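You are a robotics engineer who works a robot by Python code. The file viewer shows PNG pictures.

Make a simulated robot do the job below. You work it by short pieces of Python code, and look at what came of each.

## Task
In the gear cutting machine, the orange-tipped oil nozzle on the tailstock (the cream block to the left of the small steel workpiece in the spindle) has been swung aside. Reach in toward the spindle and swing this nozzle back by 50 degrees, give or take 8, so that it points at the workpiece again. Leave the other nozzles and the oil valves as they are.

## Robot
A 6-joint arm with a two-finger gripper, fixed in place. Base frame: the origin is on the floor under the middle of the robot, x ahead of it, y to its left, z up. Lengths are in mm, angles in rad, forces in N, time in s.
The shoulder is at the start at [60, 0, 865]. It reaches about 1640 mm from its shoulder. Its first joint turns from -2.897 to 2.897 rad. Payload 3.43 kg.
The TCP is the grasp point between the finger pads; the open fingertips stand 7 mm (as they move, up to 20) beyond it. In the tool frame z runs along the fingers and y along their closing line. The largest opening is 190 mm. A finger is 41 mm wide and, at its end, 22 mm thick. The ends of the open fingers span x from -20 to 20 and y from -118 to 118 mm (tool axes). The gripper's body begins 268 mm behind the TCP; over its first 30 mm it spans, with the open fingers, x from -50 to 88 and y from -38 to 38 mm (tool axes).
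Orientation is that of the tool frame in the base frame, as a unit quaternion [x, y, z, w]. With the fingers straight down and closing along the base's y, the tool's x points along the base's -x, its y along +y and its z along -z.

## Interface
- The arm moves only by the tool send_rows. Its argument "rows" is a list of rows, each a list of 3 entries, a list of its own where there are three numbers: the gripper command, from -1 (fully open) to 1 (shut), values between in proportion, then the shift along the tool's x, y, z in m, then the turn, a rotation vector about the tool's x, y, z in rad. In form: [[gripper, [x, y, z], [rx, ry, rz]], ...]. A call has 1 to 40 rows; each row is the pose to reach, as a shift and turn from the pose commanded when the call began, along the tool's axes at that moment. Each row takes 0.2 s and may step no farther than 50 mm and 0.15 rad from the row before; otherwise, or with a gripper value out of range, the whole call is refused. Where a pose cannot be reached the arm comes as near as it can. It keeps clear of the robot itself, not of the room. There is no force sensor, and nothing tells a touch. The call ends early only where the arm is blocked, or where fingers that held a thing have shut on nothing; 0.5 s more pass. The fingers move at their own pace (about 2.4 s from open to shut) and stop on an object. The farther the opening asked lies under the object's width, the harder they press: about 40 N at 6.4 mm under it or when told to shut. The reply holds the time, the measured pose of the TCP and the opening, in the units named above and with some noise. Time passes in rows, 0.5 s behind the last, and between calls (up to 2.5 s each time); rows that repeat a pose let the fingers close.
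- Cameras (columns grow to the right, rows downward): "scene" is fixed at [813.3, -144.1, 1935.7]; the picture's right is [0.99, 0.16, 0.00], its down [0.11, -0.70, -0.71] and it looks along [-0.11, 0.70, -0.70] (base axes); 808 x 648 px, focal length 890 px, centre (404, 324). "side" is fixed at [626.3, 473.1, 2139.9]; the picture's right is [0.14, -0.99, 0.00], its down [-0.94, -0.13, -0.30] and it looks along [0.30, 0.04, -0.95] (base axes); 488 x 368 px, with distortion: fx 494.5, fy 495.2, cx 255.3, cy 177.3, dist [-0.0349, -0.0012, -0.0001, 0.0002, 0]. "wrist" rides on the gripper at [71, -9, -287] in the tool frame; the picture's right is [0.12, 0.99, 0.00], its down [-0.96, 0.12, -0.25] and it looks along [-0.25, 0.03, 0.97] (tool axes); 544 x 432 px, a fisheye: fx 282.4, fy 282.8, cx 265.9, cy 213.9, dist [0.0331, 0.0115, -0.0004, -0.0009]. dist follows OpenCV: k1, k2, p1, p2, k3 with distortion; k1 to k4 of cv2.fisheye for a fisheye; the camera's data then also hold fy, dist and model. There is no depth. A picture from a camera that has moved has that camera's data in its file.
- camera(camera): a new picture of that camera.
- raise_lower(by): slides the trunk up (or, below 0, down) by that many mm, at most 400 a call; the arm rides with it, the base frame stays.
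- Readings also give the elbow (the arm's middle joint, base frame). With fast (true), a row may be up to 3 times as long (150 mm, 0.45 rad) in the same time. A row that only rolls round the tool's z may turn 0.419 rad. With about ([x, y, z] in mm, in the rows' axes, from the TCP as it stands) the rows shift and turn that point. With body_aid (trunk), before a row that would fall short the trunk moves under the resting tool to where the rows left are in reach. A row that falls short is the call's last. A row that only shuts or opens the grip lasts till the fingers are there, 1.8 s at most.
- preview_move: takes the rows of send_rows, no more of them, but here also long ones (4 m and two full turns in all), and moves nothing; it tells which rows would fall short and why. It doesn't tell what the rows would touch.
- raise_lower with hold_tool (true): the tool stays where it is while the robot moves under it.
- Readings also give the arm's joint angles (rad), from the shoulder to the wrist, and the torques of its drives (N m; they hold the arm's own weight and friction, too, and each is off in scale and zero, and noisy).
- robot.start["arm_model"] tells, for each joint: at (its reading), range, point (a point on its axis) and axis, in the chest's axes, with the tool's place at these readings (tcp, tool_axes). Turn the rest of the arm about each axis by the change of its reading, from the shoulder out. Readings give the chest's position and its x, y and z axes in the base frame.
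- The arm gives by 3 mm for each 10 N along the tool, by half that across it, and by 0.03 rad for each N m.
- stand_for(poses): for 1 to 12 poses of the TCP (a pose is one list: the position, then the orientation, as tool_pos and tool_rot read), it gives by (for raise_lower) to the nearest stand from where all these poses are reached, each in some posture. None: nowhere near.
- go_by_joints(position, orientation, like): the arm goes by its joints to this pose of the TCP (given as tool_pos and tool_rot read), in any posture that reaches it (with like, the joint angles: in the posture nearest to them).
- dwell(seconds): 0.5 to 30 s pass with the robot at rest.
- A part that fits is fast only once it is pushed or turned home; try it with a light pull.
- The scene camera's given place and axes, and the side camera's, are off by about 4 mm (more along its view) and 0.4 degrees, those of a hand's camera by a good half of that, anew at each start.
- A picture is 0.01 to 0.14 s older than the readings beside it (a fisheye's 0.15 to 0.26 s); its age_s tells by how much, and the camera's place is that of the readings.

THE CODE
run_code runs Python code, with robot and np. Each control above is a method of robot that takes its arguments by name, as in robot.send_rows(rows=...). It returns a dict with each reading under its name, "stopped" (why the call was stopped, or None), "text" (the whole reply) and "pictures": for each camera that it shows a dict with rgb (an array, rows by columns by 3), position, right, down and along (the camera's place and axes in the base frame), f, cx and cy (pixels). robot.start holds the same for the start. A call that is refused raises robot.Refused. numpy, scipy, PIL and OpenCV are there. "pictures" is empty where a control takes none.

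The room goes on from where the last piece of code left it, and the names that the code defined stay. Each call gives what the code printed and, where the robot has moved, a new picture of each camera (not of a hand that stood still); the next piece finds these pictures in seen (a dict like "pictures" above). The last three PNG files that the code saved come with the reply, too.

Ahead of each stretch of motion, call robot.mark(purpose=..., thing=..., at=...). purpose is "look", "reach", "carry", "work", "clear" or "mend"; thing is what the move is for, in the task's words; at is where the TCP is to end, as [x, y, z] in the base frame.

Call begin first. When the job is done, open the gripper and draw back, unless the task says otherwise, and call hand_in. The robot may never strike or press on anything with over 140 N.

Request:
begin()

```text
The code runs in /workdir/runs/start0.
time: 0.0
tool_pos: [571.9, 144.3, 1414.9]
tool_rot: [0.0, 1.0, 0.0, 0.0]
finger_gap: 190.1
joint angles: [-0.274, 0.056, 0.0, 1.073, 0.0, 2.011, 0.274]
joint torques: [-0.38, -18.33, -1.19, -13.52, -0.15, -0.21, -0.02]
elbow: [145.7, 24.8, 1568.1]
trunk travel left (down, up): [-240.0, 0.0]
chest position: [-0.0, 0.6, 864.0]
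chest axes: [[1.0, 0.0, 0.0], [0.0, 1.0, -0.0001], [0.0, 0.0001, 1.0]]
at 0 s; pictures: scene, wrist, side
```

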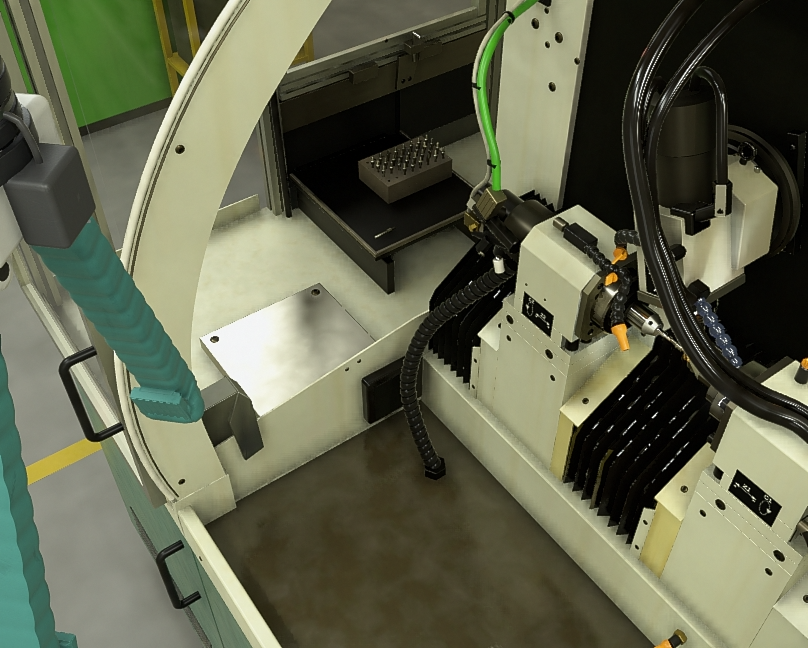

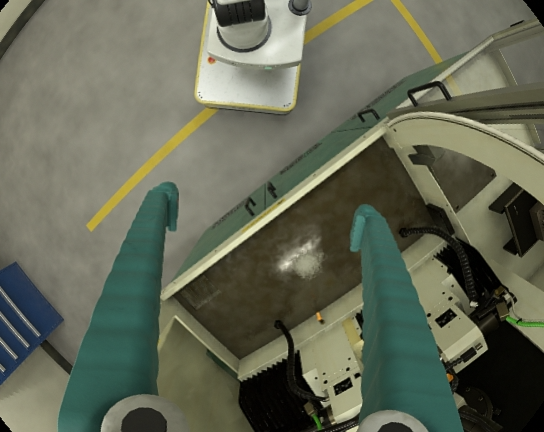

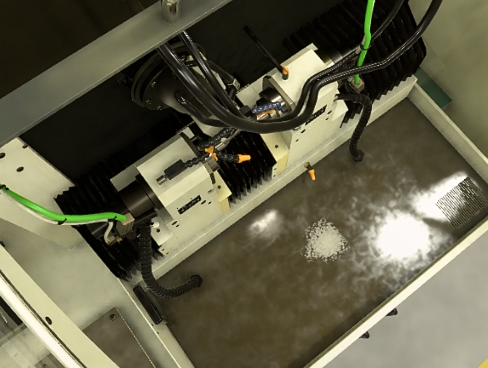

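```python
from PIL import Image
import cv2
print(robot.start.keys())
print(robot.start['arm_model'])
P=robot.start['pictures']
for k,v in P.items():
    print(k,{a:b for a,b in v.items() if a!='rgb'})
def crop(p,box,s,name):
    im=Image.fromarray(p['rgb'].astype(np.uint8)).crop(box)
    im=im.resize((im.width*s,im.height*s),Image.BICUBIC); im.save(name)
crop(P['scene'],(540,190,760,400),5,'a.png')
crop(P['side'],(160,80,320,210),7,'b.png')
crop(P['wrist'],(384,290,544,432),6,'c.png')
```

```text
dict_keys(['stopped', 'text', 'time', 'tool_pos', 'tool_rot', 'finger_gap', 'joint angles', 'joint torques', 'elbow', 'trunk travel left (down, up)', 'chest position', 'chest axes', 'pictures', 'arm_model'])
{'at': [-0.27437, 0.05637, 0.0, 1.07303, 0.0, 2.00992, 0.27437], 'range': [[-2.86234, 2.86234], [-1.46608, 2.05949], [0.0, 0.0], [0.03491, 2.56563], [-2.86234, 2.86234], [-2.00713, 2.00713], [-3.00197, 3.00197]], 'point': [[60.0, -0.1, -214.3], [60.0, -0.1, 0.1], [71.5, 3.1, 212.0], [144.1, 23.5, 703.9], [267.2, 58.2, 817.0], [570.5, 143.5, 965.9], [570.6, 143.6, 895.9]], 'axis': [[0.0, 0.0001, -1.0], [-0.2709, 0.9626, 0.0001], [0.0, 0.0, 0.0], [-0.2709, 0.9626, 0.0001], [0.8703, 0.2449, 0.4273], [-0.2709, 0.9626, 0.0], [0.0022, 0.0006, -1.0]], 'slides': [False, False, False, False, False, False, False], 'tcp': [571.4, 143.8, 550.9], 'tool_axes': [[-1.0, 0.0, -0.0022], [0.0, 1.0, 0.0006], [0.0022, 0.0006, -1.0]]}
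scene {'position': array([ 813.3, -144.1, 1935.7]), 'right': array([0.9872, 0.1595, 0.    ]), 'down': array([ 0.1125, -0.696 , -0.7092]), 'along': array([-0.1131,  0.7001, -0.705 ]), 'f': 890.2, 'cx': 404.0, 'cy': 324.0, 'age_s': 0.052}
wrist {'position': array([ 498.5,  134.4, 1702.2]), 'right': array([-1.191e-01,  9.929e-01,  2.000e-04]), 'down': array([0.9615, 0.1152, 0.2498]), 'along': array([ 0.248 ,  0.03  , -0.9684]), 'f': 282.4, 'cx': 265.9, 'cy': 213.9, 'fy': 282.8, 'dist': array([ 0.0331,  0.0115, -0.0004, -0.0009]), 'model': 'fisheye', 'age_s': 0.233}
side {'position': array([ 626.3,  473.1, 2139.9]), 'right': array([ 0.1363, -0.9907,  0.    ]), 'down': array([-0.9438, -0.1299, -0.304 ]), 'along': array([ 0.3011,  0.0414, -0.9527]), 'f': 494.5, 'cx': 255.3, 'cy': 177.3, 'fy': 495.2, 'dist': array([-0.0349, -0.0012, -0.0001,  0.0002,  0.    ]), 'model': 'radial', 'age_s': 0.073}
at 0 s; pictures: a.png, b.png, c.png
```

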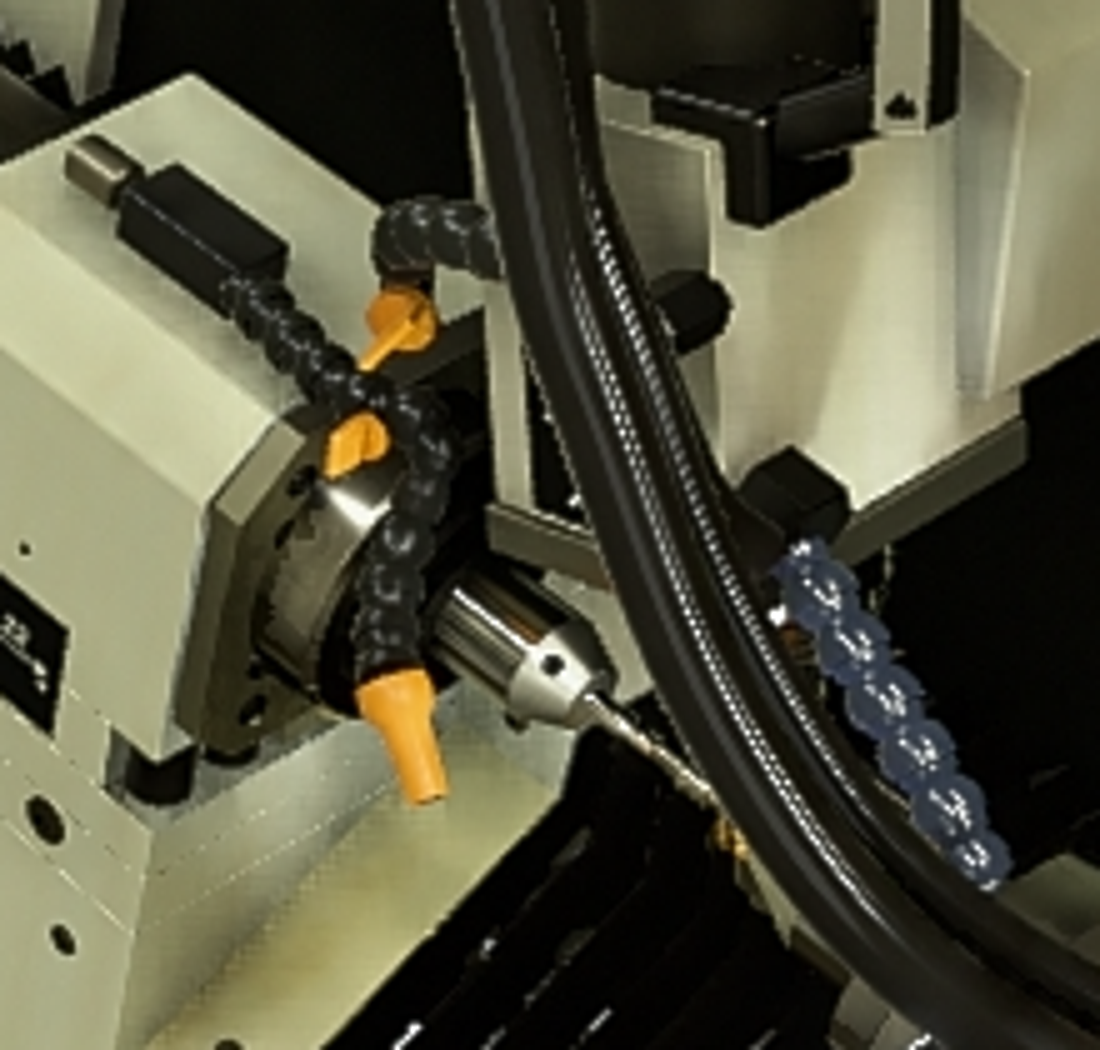

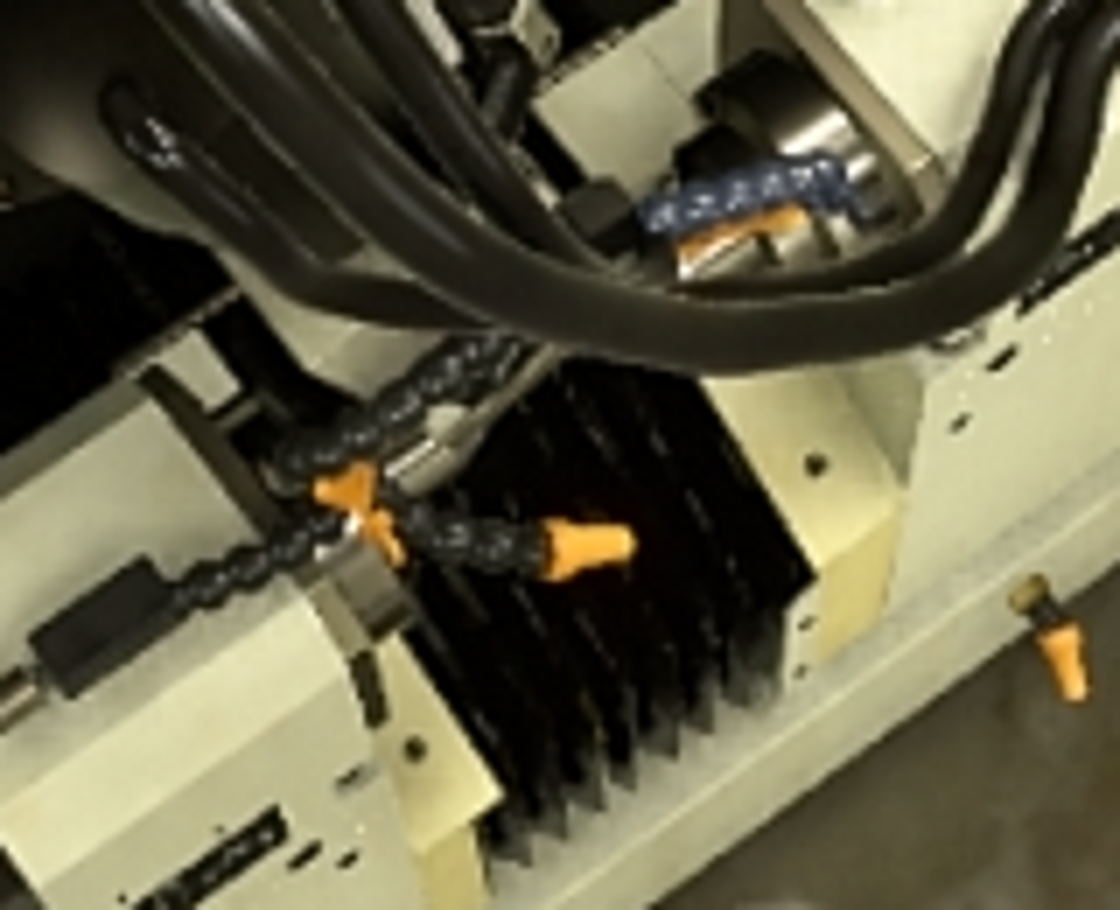

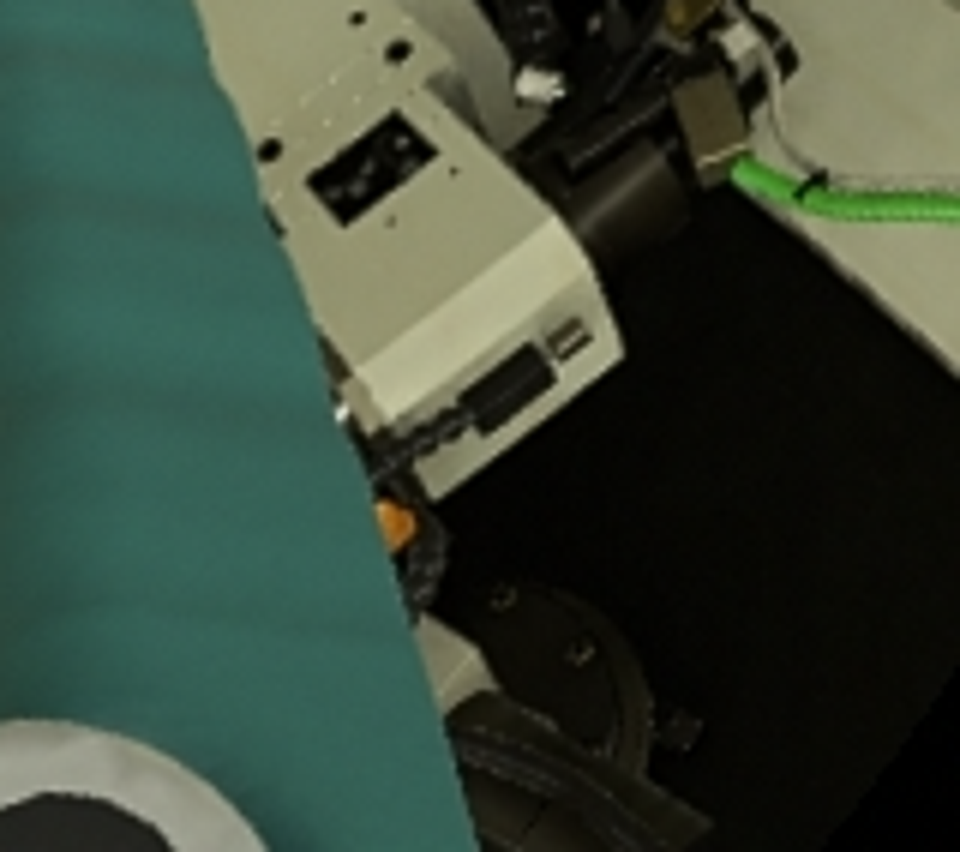

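```python
def avg(cam,n=8):
    ps=[robot.camera(camera=cam)['pictures'][cam] for i in range(n)]
    p=dict(ps[-1]); p['rgb']=np.mean([q['rgb'].astype(float) for q in ps],0); return p
A0={c:avg(c) for c in ['scene','side','wrist']}
def Kd(p):
    return np.array([[p['f'],0,p['cx']],[0,p.get('fy',p['f']),p['cy']],[0,0,1.]])
def Rm(p): return np.array([p['right'],p['down'],p['along']])
def ray(p,uv):
    uv=np.array(uv,float).reshape(1,1,2)
    if p.get('model')=='fisheye': n=cv2.fisheye.undistortPoints(uv,Kd(p),np.array(p['dist'])).ravel()
    else: n=cv2.undistortPoints(uv,Kd(p),np.array(p.get('dist',np.zeros(5)))).ravel()
    d=Rm(p).T@np.array([n[0],n[1],1]); return np.array(p['position']),d/np.linalg.norm(d)
def proj(p,X):
    X=np.atleast_2d(np.array(X,float)); c=(X-p['position'])@Rm(p).T
    if p.get('model')=='fisheye': uv=cv2.fisheye.projectPoints(c.reshape(-1,1,3),np.zeros(3),np.zeros(3),Kd(p),np.array(p['dist']))[0]
    else: uv=cv2.projectPoints(c.reshape(-1,1,3),np.zeros(3),np.zeros(3),Kd(p),np.array(p.get('dist',np.zeros(5))))[0]
    return uv.reshape(-1,2)
def tri(obs):
    M=np.zeros((3,3));b=np.zeros(3);rs=[ray(p,uv) for p,uv in obs]
    for o,d in rs:
        Q=np.eye(3)-np.outer(d,d);M+=Q;b+=Q@o
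    X=np.linalg.solve(M,b)
    return X,[round(float(np.linalg.norm(np.cross(X-o,d))),1) for o,d in rs]
from PIL import ImageDraw
def crop(p,box,s,name,gam=1,pts=None,grid=10):
    a=(255*(np.clip(p['rgb'],0,255)/255.)**gam).astype(np.uint8)
    im=Image.fromarray(a).crop(box)
    im=im.resize((im.width*s,im.height*s),Image.BICUBIC)
    d=ImageDraw.Draw(im)
    if grid:
        for u in range(-(-box[0]//grid)*grid,box[2],grid):
            x=(u-box[0]+.5)*s; d.line([x,0,x,8],fill=(255,0,0)); d.text((x+2,8),str(u),fill=(255,0,0))
        for v in range(-(-box[1]//grid)*grid,box[3],grid):
            y=(v-box[1]+.5)*s; d.line([0,y,8,y],fill=(255,0,0)); d.text((10,y-4),str(v),fill=(255,0,0))
    if pts is not None:
        for u,v in proj(p,pts):
            x=(u-box[0]+.5)*s;y=(v-box[1]+.5)*s; d.ellipse([x-3,y-3,x+3,y+3],fill=(0,255,255))
    im.save(name)
crop(A0['scene'],(545,205,695,365),7,'a.png',0.6)
crop(A0['side'],(150,115,270,195),10,'b.png',0.6)
crop(A0['side'],(0,0,488,368),3,'c.png',0.7,grid=20)
```

```text
at 0 s; pictures: a.png, b.png, c.png
```

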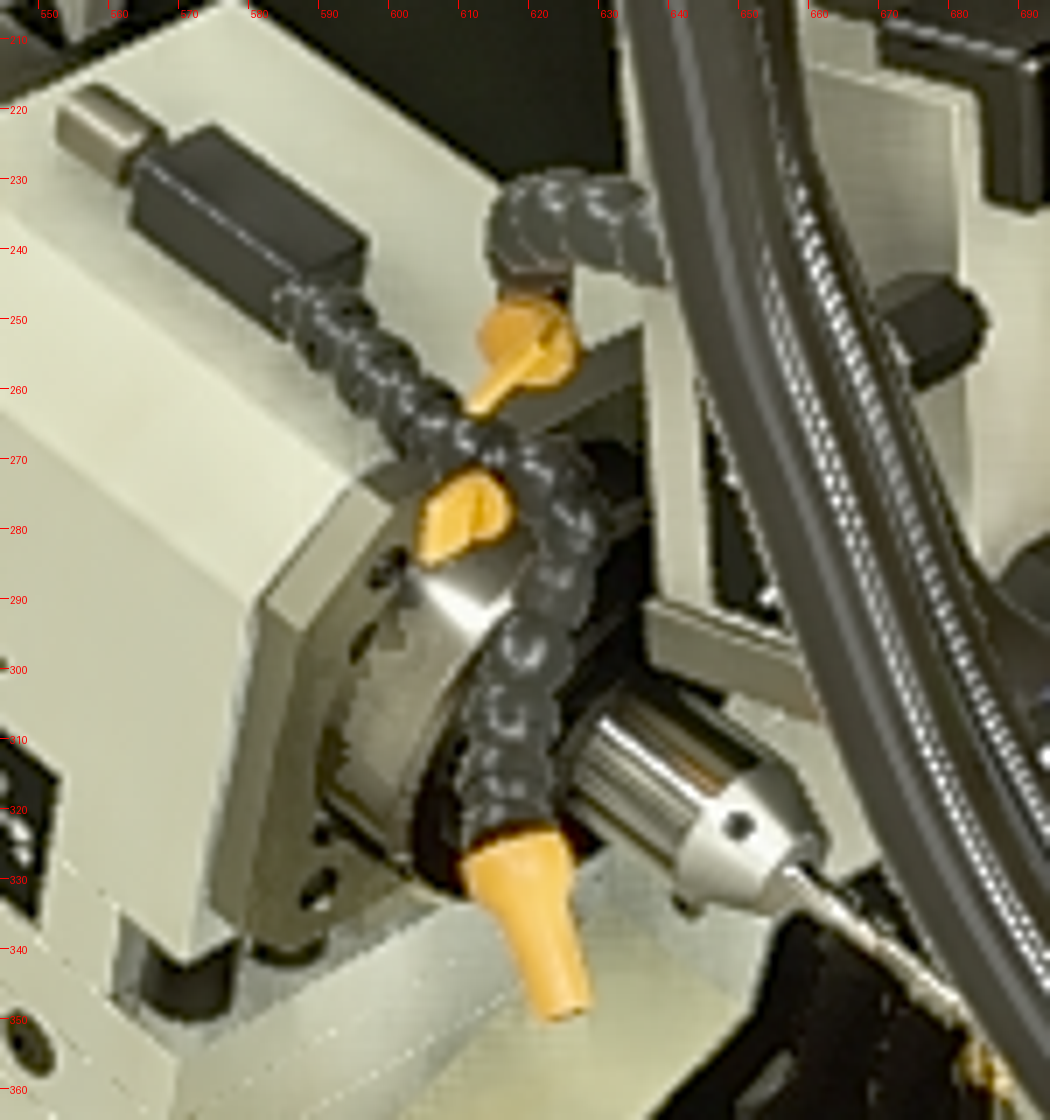

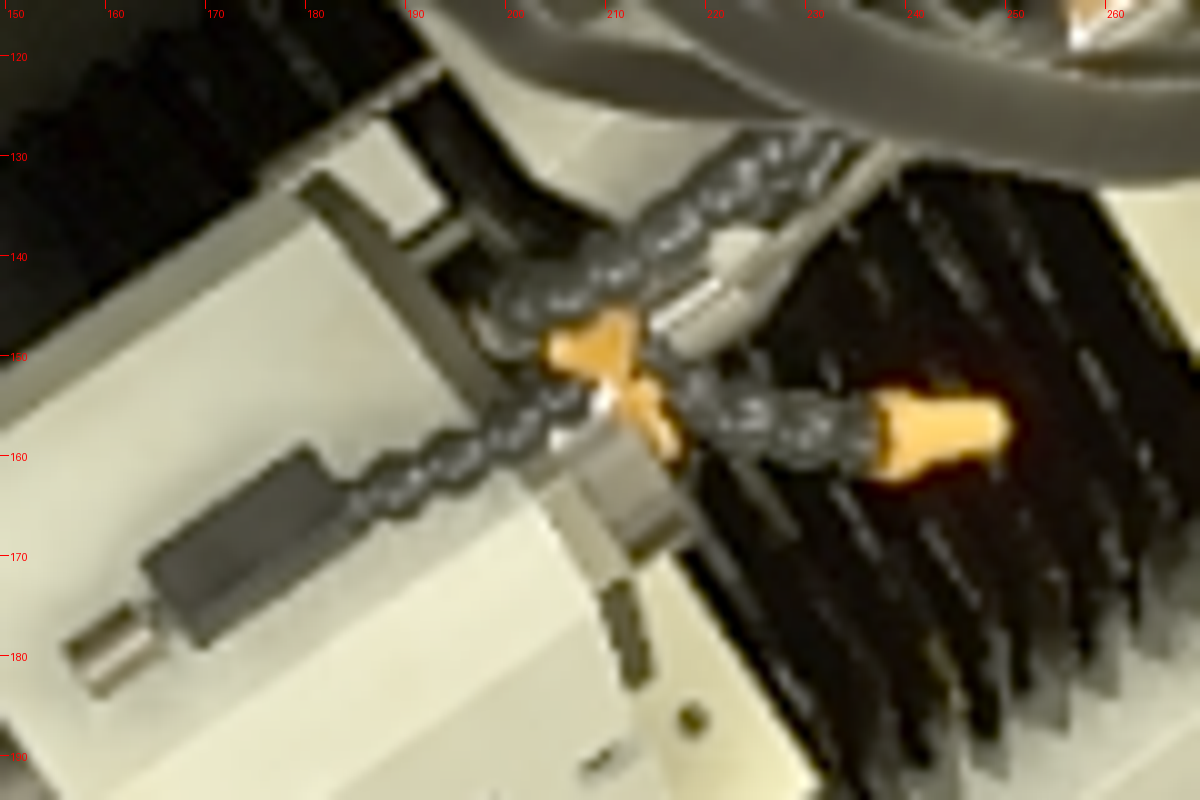

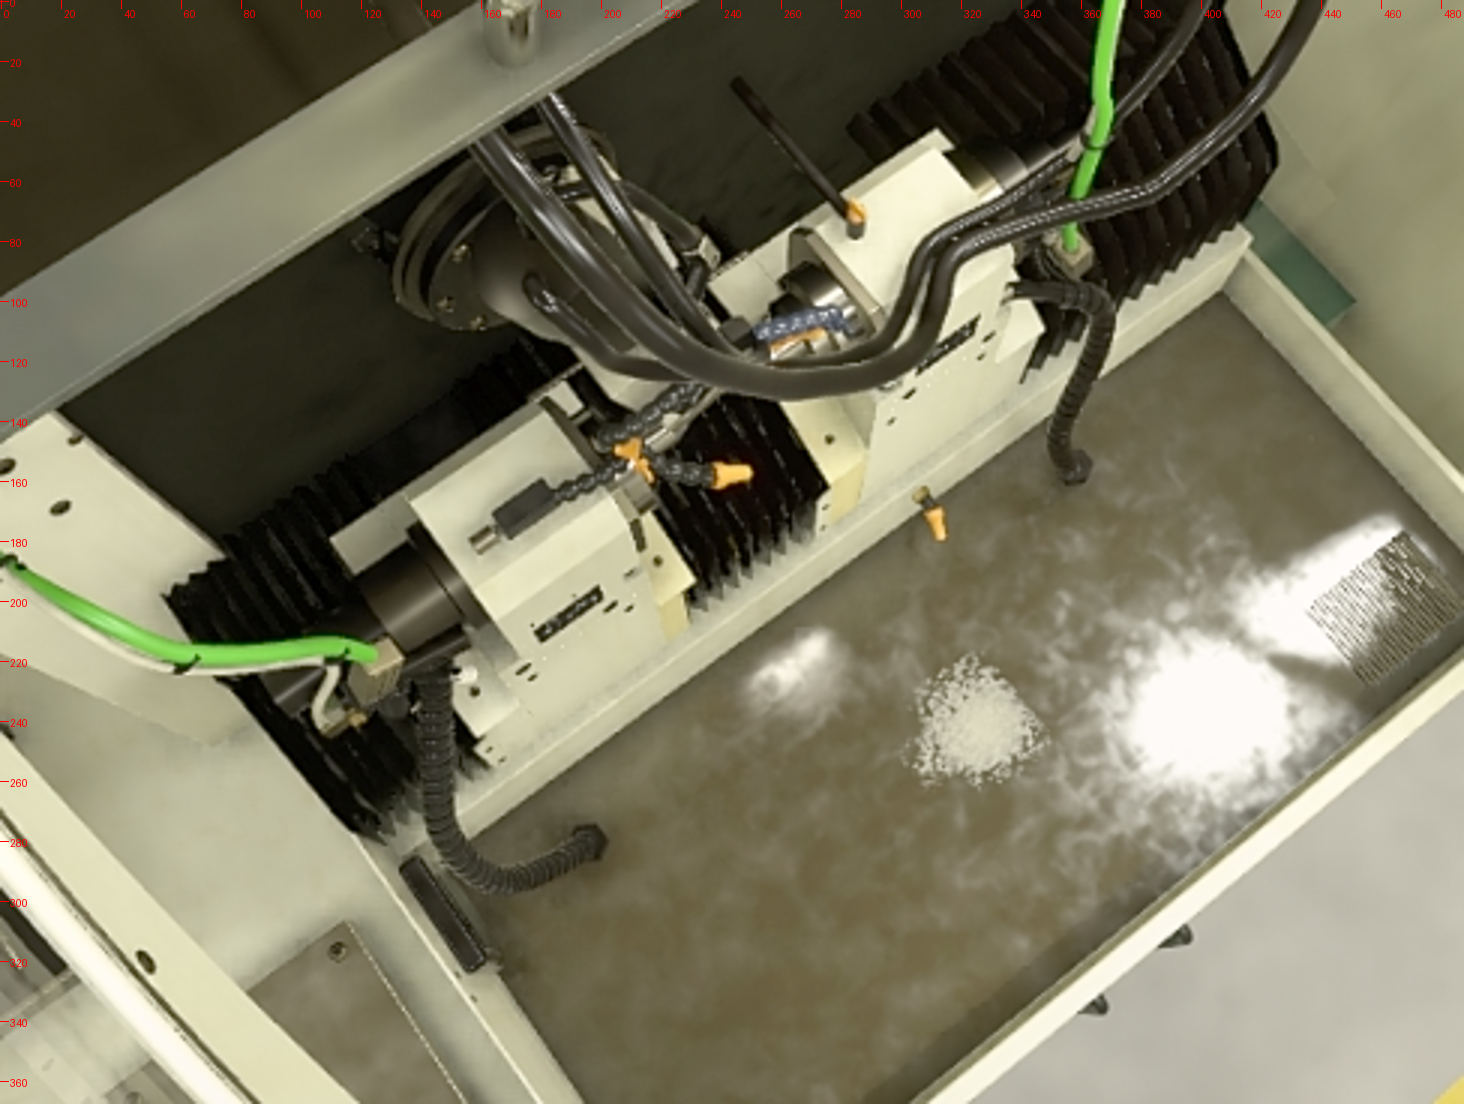

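```python
np.set_printoptions(precision=3,suppress=True)
S=lambda x,y:(545+x/7-.5,205+y/7-.5)
D=lambda x,y:(150+x/10-.5,115+y/10-.5)
pairs={'tip':(S(565,1010),D(1008,426)),
'tipbase':(S(517,855),D(880,435)),
'valve1':(S(475,510),D(643,403)),
'valve1end':(S(432,548),D(672,448)),
'valve2':(S(528,342),D(615,345)),
'blockTBR':(S(367,238),D(303,445)),
'blockTBL':(S(212,126),D(140,568)),
'hosebase':(S(310,305),D(345,500)),
'steel':(S(105,130),D(112,652)),
'cornerTF':(S(358,478),D(515,478)),
'cornerF2':(S(255,603),D(600,590)),
'hl1':(S(523,655),D(750,420)),
'hl2':(S(510,720),D(810,430)),
'cone':(S(790,880),D(775,260)),
}
T={}
for k,(a,b) in pairs.items():
    X,e=tri([(A0['scene'],a),(A0['side'],b)]);T[k]=X;print(k,X.round(1),e)
crop(A0['scene'],(408,0,808,500),3,'a.png',0.6,grid=20)
crop(A0['wrist'],(0,0,544,432),3,'b.png',0.6,grid=20)
```

```text
tip [ 940.4  525.8 1262.5] [1.4, 1.4]
tipbase [ 932.2  548.6 1271.3] [1.5, 1.5]
valve1 [ 920.8  589.  1303.9] [1.5, 1.5]
valve1end [ 914.6  582.9 1300.4] [1.2, 1.2]
valve2 [ 921.9  591.7 1334.4] [0.3, 0.3]
blockTBR [ 903.5  647.5 1307.4] [1.4, 1.4]
blockTBL [ 877.8  672.3 1306.9] [0.6, 0.6]
hosebase [ 896.4  639.6 1299.3] [2.0, 2.0]
steel [ 862.1  675.1 1302.3] [1.6, 1.6]
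cornerTF [ 906.8  611.4 1289.3] [3.1, 3.1]
cornerF2 [ 892.5  594.5 1275.8] [2.6, 2.6]
hl1 [ 927.7  571.5 1290. ] [1.0, 1.0]
hl2 [ 927.2  560.4 1287.1] [0.1, 0.1]
cone [ 977.   577.  1244.2] [0.6, 0.6]
at 0 s; pictures: a.png, b.png
```

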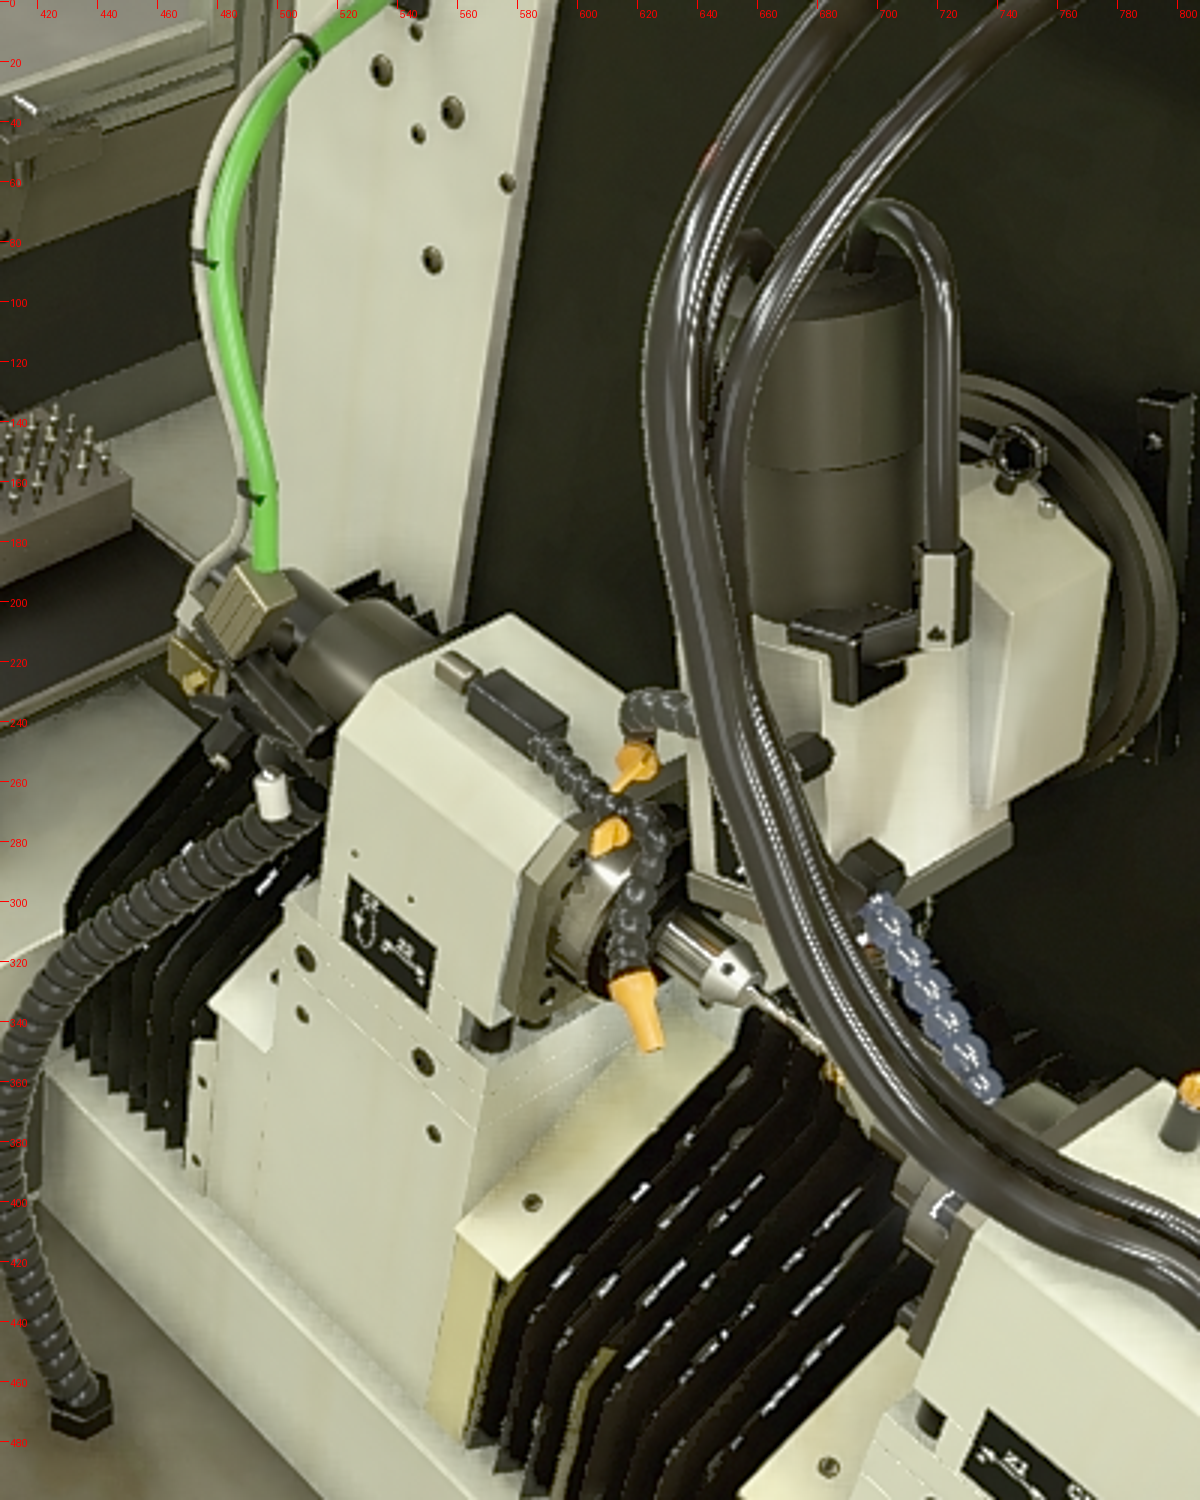

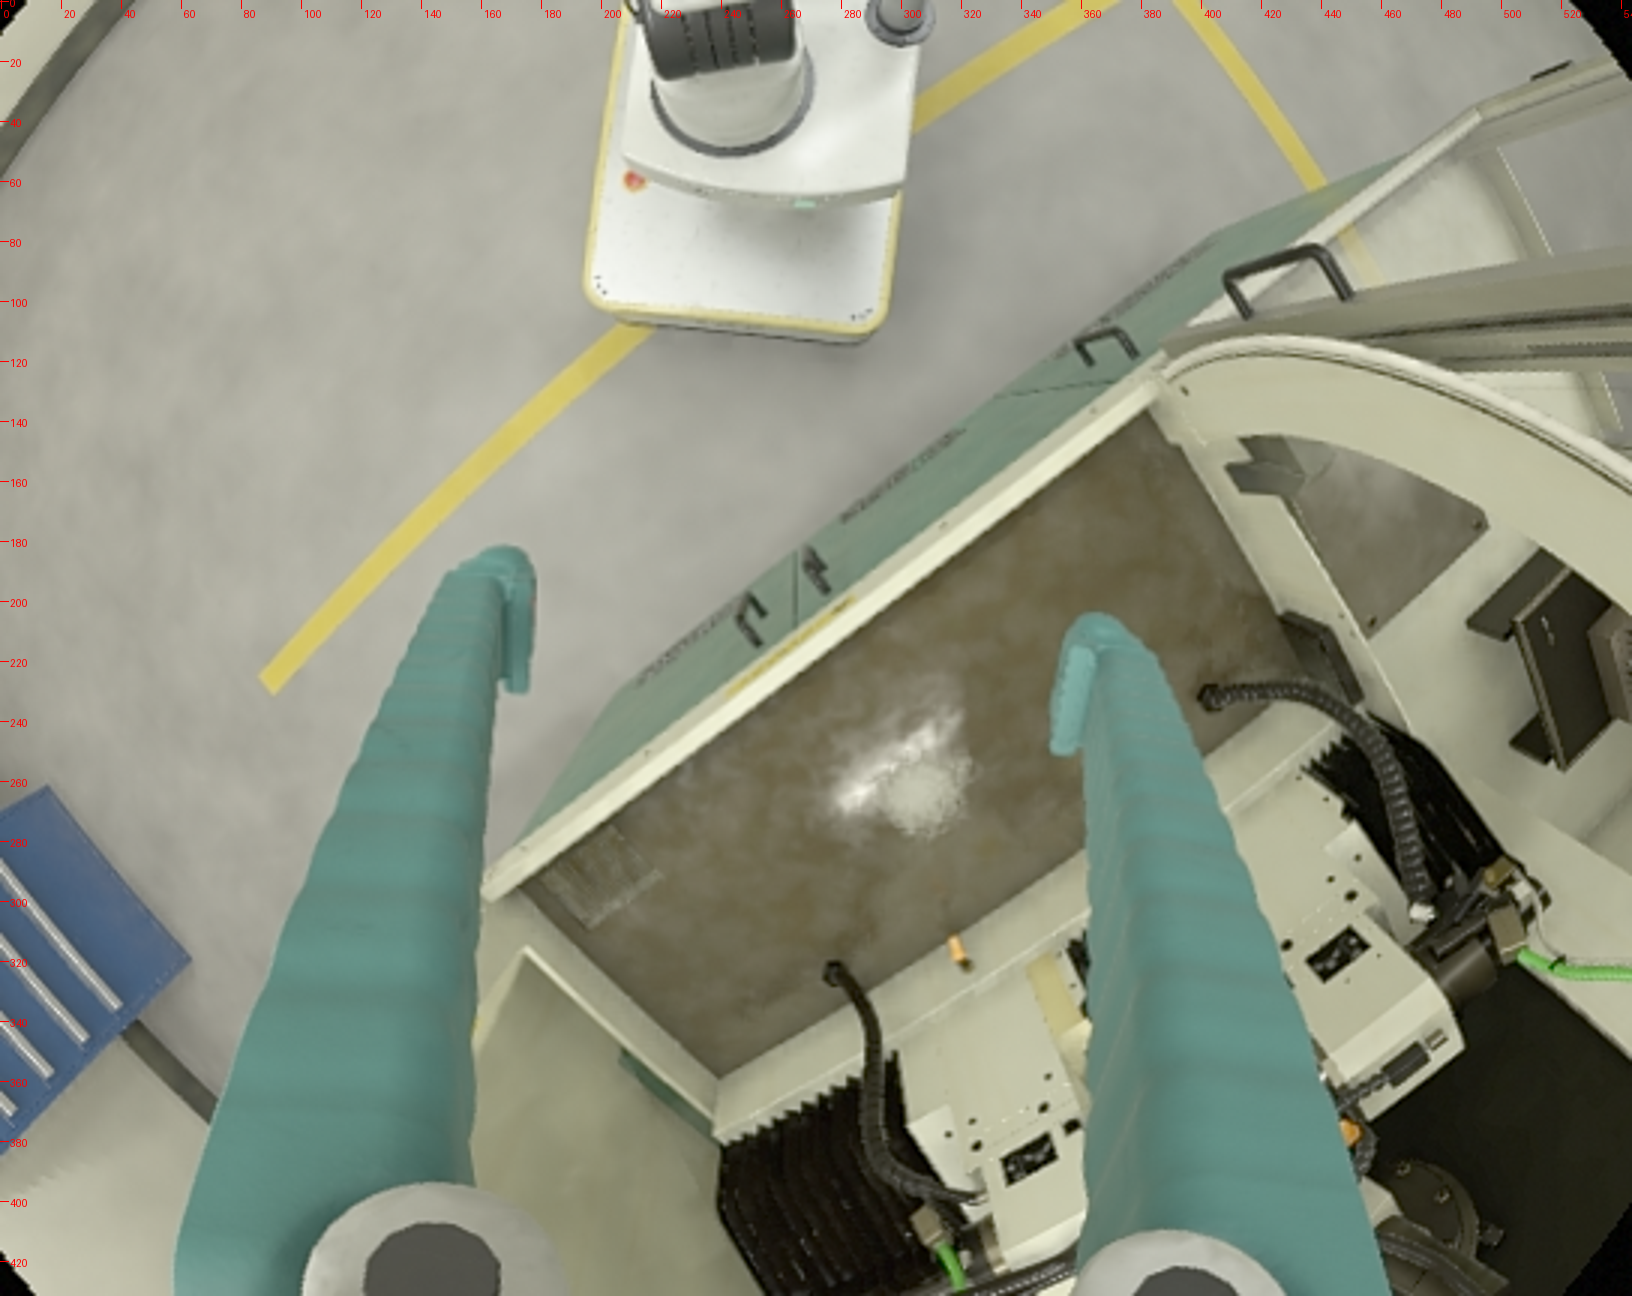

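```python
def onz(p,uv,z):
    o,d=ray(p,uv);return o+d*(z-o[2])/d[2]
C3=lambda x,y:(x/3-.5,y/3-.5)
# long horizontal edges
for a,b in [((480,835),(1225,295)),((915,1100),(1462,655)),((0,297),(485,0))]:
    p=onz(A0['side'],C3(*a),1000);q=onz(A0['side'],C3(*b),1000);d=q-p;print(np.degrees(np.arctan2(d[1],d[0])))
for a,b in [((421,401),(652,646))]:
    p=onz(A0['scene'],a,1000);q=onz(A0['scene'],b,1000);d=q-p;print(np.degrees(np.arctan2(d[1],d[0])))
def dens(pl,n=30):
    pl=np.array(pl,float);return np.concatenate([np.linspace(pl[i],pl[i+1],n) for i in range(len(pl)-1)])
def match(pa,la,pb,lb):
    lb=dens(lb);out=[]
    for a in la:
        r=[tri([(pa,a),(pb,b)]) for b in lb]
        i=np.argmin([e[0] for X,e in r]);out.append(r[i][0]);print(np.round(a,1),lb[i].round(1),r[i][0].round(1),r[i][1])
    return np.array(out)
S3=lambda x,y:(408+x/3-.5,y/3-.5)
print('thick')
thick=match(A0['scene'],[S3(*q) for q in [(820,0),(720,140),(675,280),(670,420),(690,580),(730,760),(780,900),(850,1040),(930,1140),(1040,1220),(1190,1290)]],A0['side'],[C3(*q) for q in [(480,145),(540,240),(620,320),(700,368),(790,385),(870,372),(920,335),(940,275),(965,245),(1050,220),(1150,195)]])
print('hose')
hose=match(A0['scene'],[S(*q) for q in [(310,305),(370,370),(425,425),(480,455),(535,480),(565,525),(555,580),(528,650),(512,720),(510,790),(517,855),(565,1010)]],A0['side'],[D(*q) for q in [(330,508),(390,487),(450,462),(510,437),(560,408),(620,385),(680,392),(750,420),(810,432),(880,435),(1020,426)]])
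```

```text
-45.49362929809974
-45.666321475324565
-45.3587181562965
-45.48407893468821
thick
[680.8  -0.5] [361.  70.] [ 896.3  401.2 1693. ] [0.1, 0.1]
[647.5  46.2] [311.2  96. ] [ 888.1  445.7 1638.9] [0.0, 0.0]
[632.5  92.8] [303.9 112.9] [ 884.9  450.  1600. ] [0.0, 0.0]
[630.8 139.5] [235.9 122.8] [ 902.1  538.3 1505.4] [0.1, 0.1]
[637.5 192.8] [262.8 127.8] [ 912.1  501.3 1476.7] [0.0, 0.0]
[650.8 252.8] [262.8 127.8] [ 937.9  503.8 1411.7] [2.1, 2.1]
[667.5 299.5] [262.8 127.8] [ 963.6  506.4 1354.5] [1.1, 1.1]
[690.8 346.2] [285.8 124.1] [ 986.6  468.  1333.2] [0.0, 0.0]
[717.5 379.5] [299.3 116.3] [1013.1  445.4 1316.1] [0.0, 0.0]
[754.2 406.2] [203.4 103.4] [1147.9  674.2 1033.3] [0.1, 0.1]
[804.2 429.5] [318.  85.] [1093.1  416.3 1294.3] [0.1, 0.1]
hose
[588.8 248.1] [182.5 165.3] [ 896.1  642.8 1296.4] [1.3, 1.3]
[597.4 257.4] [189.1 162.9] [ 905.   632.9 1292. ] [0.0, 0.0]
[605.2 265.2] [197.8 159.3] [ 913.3  618.  1294.4] [0.0, 0.0]
[613.1 269.5] [205.7 155.2] [ 920.6  604.  1301.3] [0.0, 0.0]
[620.9 273.1] [211.5 153. ] [ 926.6  594.1 1305.1] [1.6, 1.6]
[625.2 279.5] [211.5 153. ] [ 931.6  595.9 1294.6] [2.9, 2.9]
[623.8 287.4] [211.5 153. ] [ 933.9  597.2 1282.9] [1.1, 1.1]
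[619.9 297.4] [204.8 155.7] [ 935.9  612.9 1254.3] [0.0, 0.0]
[617.6 307.4] [199.3 158.7] [ 938.2  627.2 1225.6] [0.0, 0.0]
[617.4 317.4] [194.9 160.5] [ 942.6  639.9 1197.9] [0.0, 0.0]
[618.4 326.6] [192.8 161.4] [ 947.7  647.8 1175.4] [0.0, 0.0]
[625.2 348.8] [194.1 160.9] [ 963.1  652.9 1133.9] [0.0, 0.0]
at 0 s; pictures: none, as the robot has not moved
```

```python
from scipy.spatial.transform import Rotation as Ro, Slerp
ya=np.radians(-45.5);U=np.array([np.cos(ya),np.sin(ya),0]);V=np.array([-np.sin(ya),np.cos(ya),0]);Z=np.array([0,0,1.])
O=np.array([977,577,1244.]);MM=np.array([U,V,Z])
toM=lambda X:(np.array(X)-O)@MM.T
toB=lambda m:O+np.array(m,float)@MM
for k in T: print(k,toM(T[k]).round(1))
print(toM(thick).round(0))
for n,ob in {'framebolt':[(A0['scene'],(182,481)),(A0['wrist'],C3(1185,391))],'framebolt2':[(A0['scene'],(179.5,149)),(A0['side'],C3(146,962))],
 'steel':[(A0['scene'],S(105,130)),(A0['side'],D(112,652)),(A0['wrist'],(384+570/6-.5,290+338/6-.5))],
 'valve2':[(A0['scene'],S(528,342)),(A0['side'],D(615,345)),(A0['wrist'],(384+392/6-.5,290+525/6-.5))],
 'platebolt':[(A0['scene'],(315,292)),(A0['side'],C3(337,950)),(A0['wrist'],C3(1477,524))]}.items():
    X,e=tri(ob);print(n,X.round(1),toM(X).round(1),e)
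def ori(pitch,yaw=0,roll=0):
    p=np.radians(pitch);y=np.radians(yaw)
    h=np.cos(y)*V-np.sin(y)*U
    z=np.cos(p)*h-np.sin(p)*Z; yy=np.cross(Z,h); x=np.cross(yy,z)
    return Ro.from_matrix(np.array([x,yy,z]).T)*Ro.from_rotvec([0,0,np.radians(roll)])
cur=[np.array(robot.start['tool_pos'],float),Ro.from_quat(robot.start['tool_rot'])]
def mkrows(path):
    return [[float(g),(cur[1].inv().apply(p-cur[0])/1000).tolist(),(cur[1].inv()*r).as_rotvec().tolist()] for g,p,r in path]
print(toM(cur[0]))
for pit in (20,25):
    print(robot.preview_move(rows=mkrows([(0,toB([-5,-150,75]),ori(pit)),(1,toB([-5,-40,35]),ori(pit))]))['text'])
crop(A0['scene'],(0,150,260,450),4,'a.png',0.7,grid=20)
```

```text
tip [ 10.9 -62.   18.5]
tipbase [-11.2 -51.9  27.3]
valve1 [-47.9 -31.7  59.9]
valve1end [-48.  -40.4  56.4]
valve2 [-49.1 -29.   90.4]
blockTBR [-101.8   -3.    63.4]
blockTBL [-137.5   -4.    62.9]
hosebase [-101.2  -13.6   55.3]
steel [-150.5  -13.2   58.3]
cornerTF [-73.7 -26.   45.3]
cornerF2 [-71.7 -48.   31.8]
hl1 [-30.6 -39.   46. ]
hl2 [-23.  -47.2  43.1]
cone [-0.  -0.   0.2]
[[  69. -181.  449.]
 [  31. -155.  395.]
 [  26. -155.  356.]
 [ -25.  -80.  261.]
 [   8.  -99.  233.]
 [  25.  -79.  168.]
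 [  41.  -59.  111.]
 [  84.  -70.   89.]
 [ 119.  -66.   72.]
 [  50.  190. -211.]
 [ 196.  -30.   50.]]
framebolt [411.6 485.2 957.4] [-330.8 -467.6 -286.6] [4.3, 4.3]
framebolt2 [ 516.   712.6 1388.6] [-419.8 -233.8  144.6] [107.1, 107.1]
steel [ 862.   678.1 1295.3] [-152.8  -11.1   51.3] [3.3, 3.7, 4.0]
valve2 [ 922.1  595.1 1326.3] [-51.4 -26.5  82.3] [4.3, 3.3, 5.0]
platebolt [ 543.5  770.9 1062.9] [-442.2 -173.3 -181.1] [8.4, 78.0, 70.1]
[  24.685 -592.221  170.9  ]
every row is in reach
every row is in reach
at 0 s; pictures: scene, wrist, side, a.png
```

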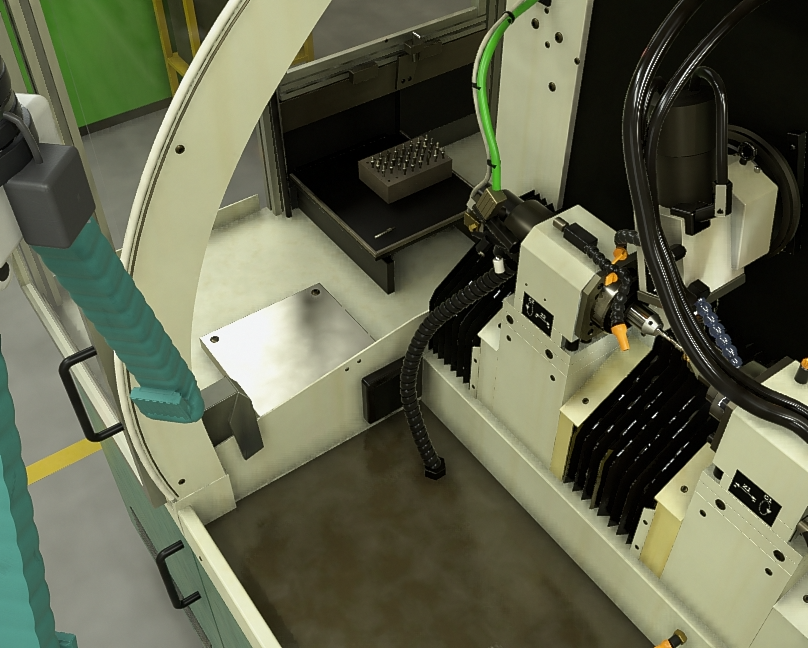

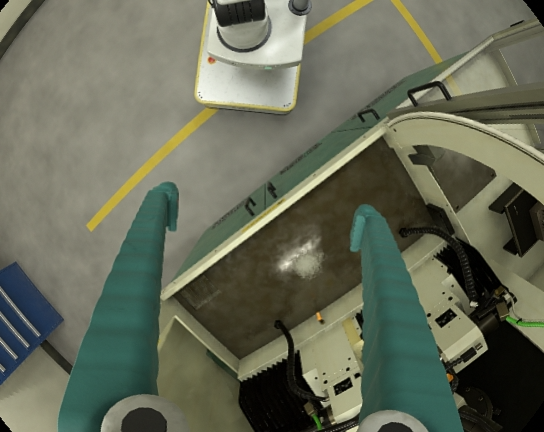

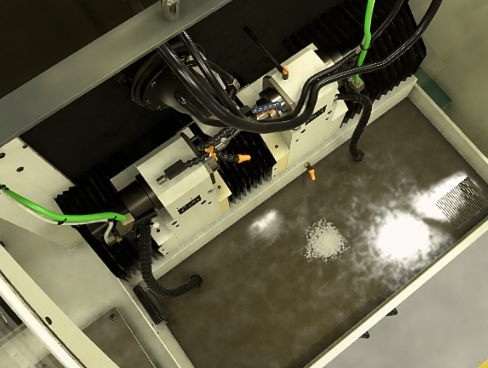

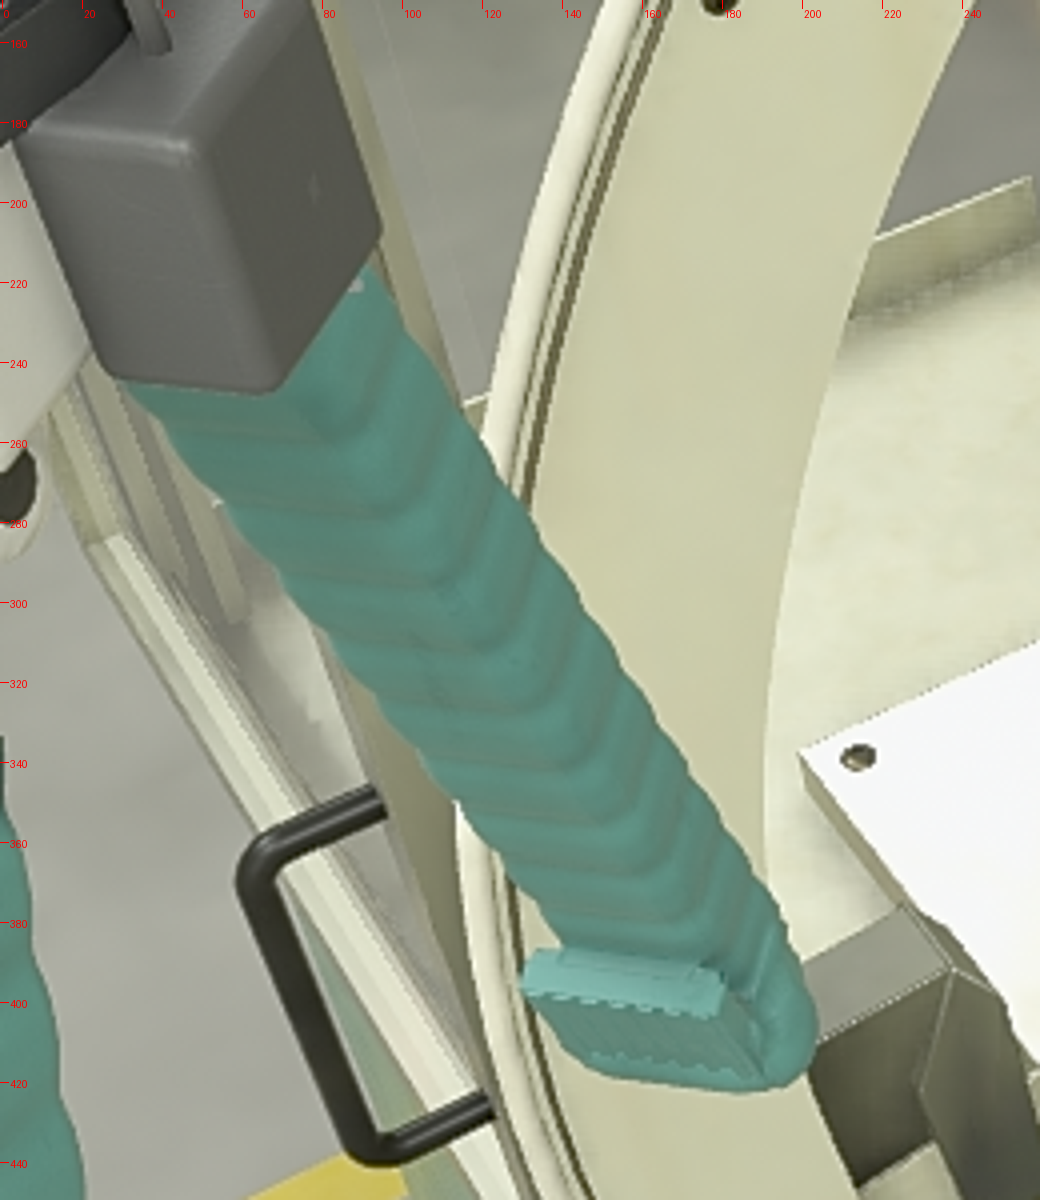

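```python
def ease(n,a=0.25):
    t=(np.arange(n)+.5)/n; w=np.minimum(1,np.minimum(t,1-t)/a); return np.cumsum(w)/w.sum()
def send(path):
    r=robot.send_rows(rows=mkrows(path)); cur[0]=path[-1][1].copy();cur[1]=path[-1][2]
    print(r['text']);print('M',toM(r['tool_pos']).round(1),'cmd',toM(cur[0]).round(1)); return r
def line(p,R,g0,g1,n):
    sl=Slerp([0,1],Ro.concatenate([cur[1],R]))
    return [(g0+(g1-g0)*s,cur[0]+(p-cur[0])*s,sl(min(s,1))) for s in ease(n)]
p1=toB([-5,-150,50])
robot.mark(purpose='reach',thing='orange-tipped oil nozzle on the tailstock',at=p1.tolist())
r=send(line(p1,ori(20),-1,0.15,15))
A1={c:avg(c) for c in ['scene','side','wrist']}
crop(A1['wrist'],(180,130,360,290),6,'a.png',0.6)
```

```text
time: 3.6
tool_pos: [868.6, 473.7, 1294.4]
tool_rot: [-0.311, 0.758, 0.216, 0.531]
finger_gap: 82.0
joint angles: [-0.361, 0.03, 0.0, 1.895, 1.51, 0.389, -1.658]
joint torques: [0.41, -21.23, 0.01, -17.39, 0.33, -0.07, 0.22]
elbow: [120.1, 25.7, 1572.3]
joints allow a turn about the tool's z of: [4.712, -1.396]
trunk travel left (down, up): [-240.0, 0.0]
chest position: [-0.0, 0.6, 864.0]
chest axes: [[1.0, 0.0, 0.0], [0.0, 1.0, -0.0001], [0.0, 0.0001, 1.0]]
M [  -2.3 -149.7   50.4] cmd [  -5. -150.   50.]
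at 4 s; pictures: scene, wrist, side, a.png
```

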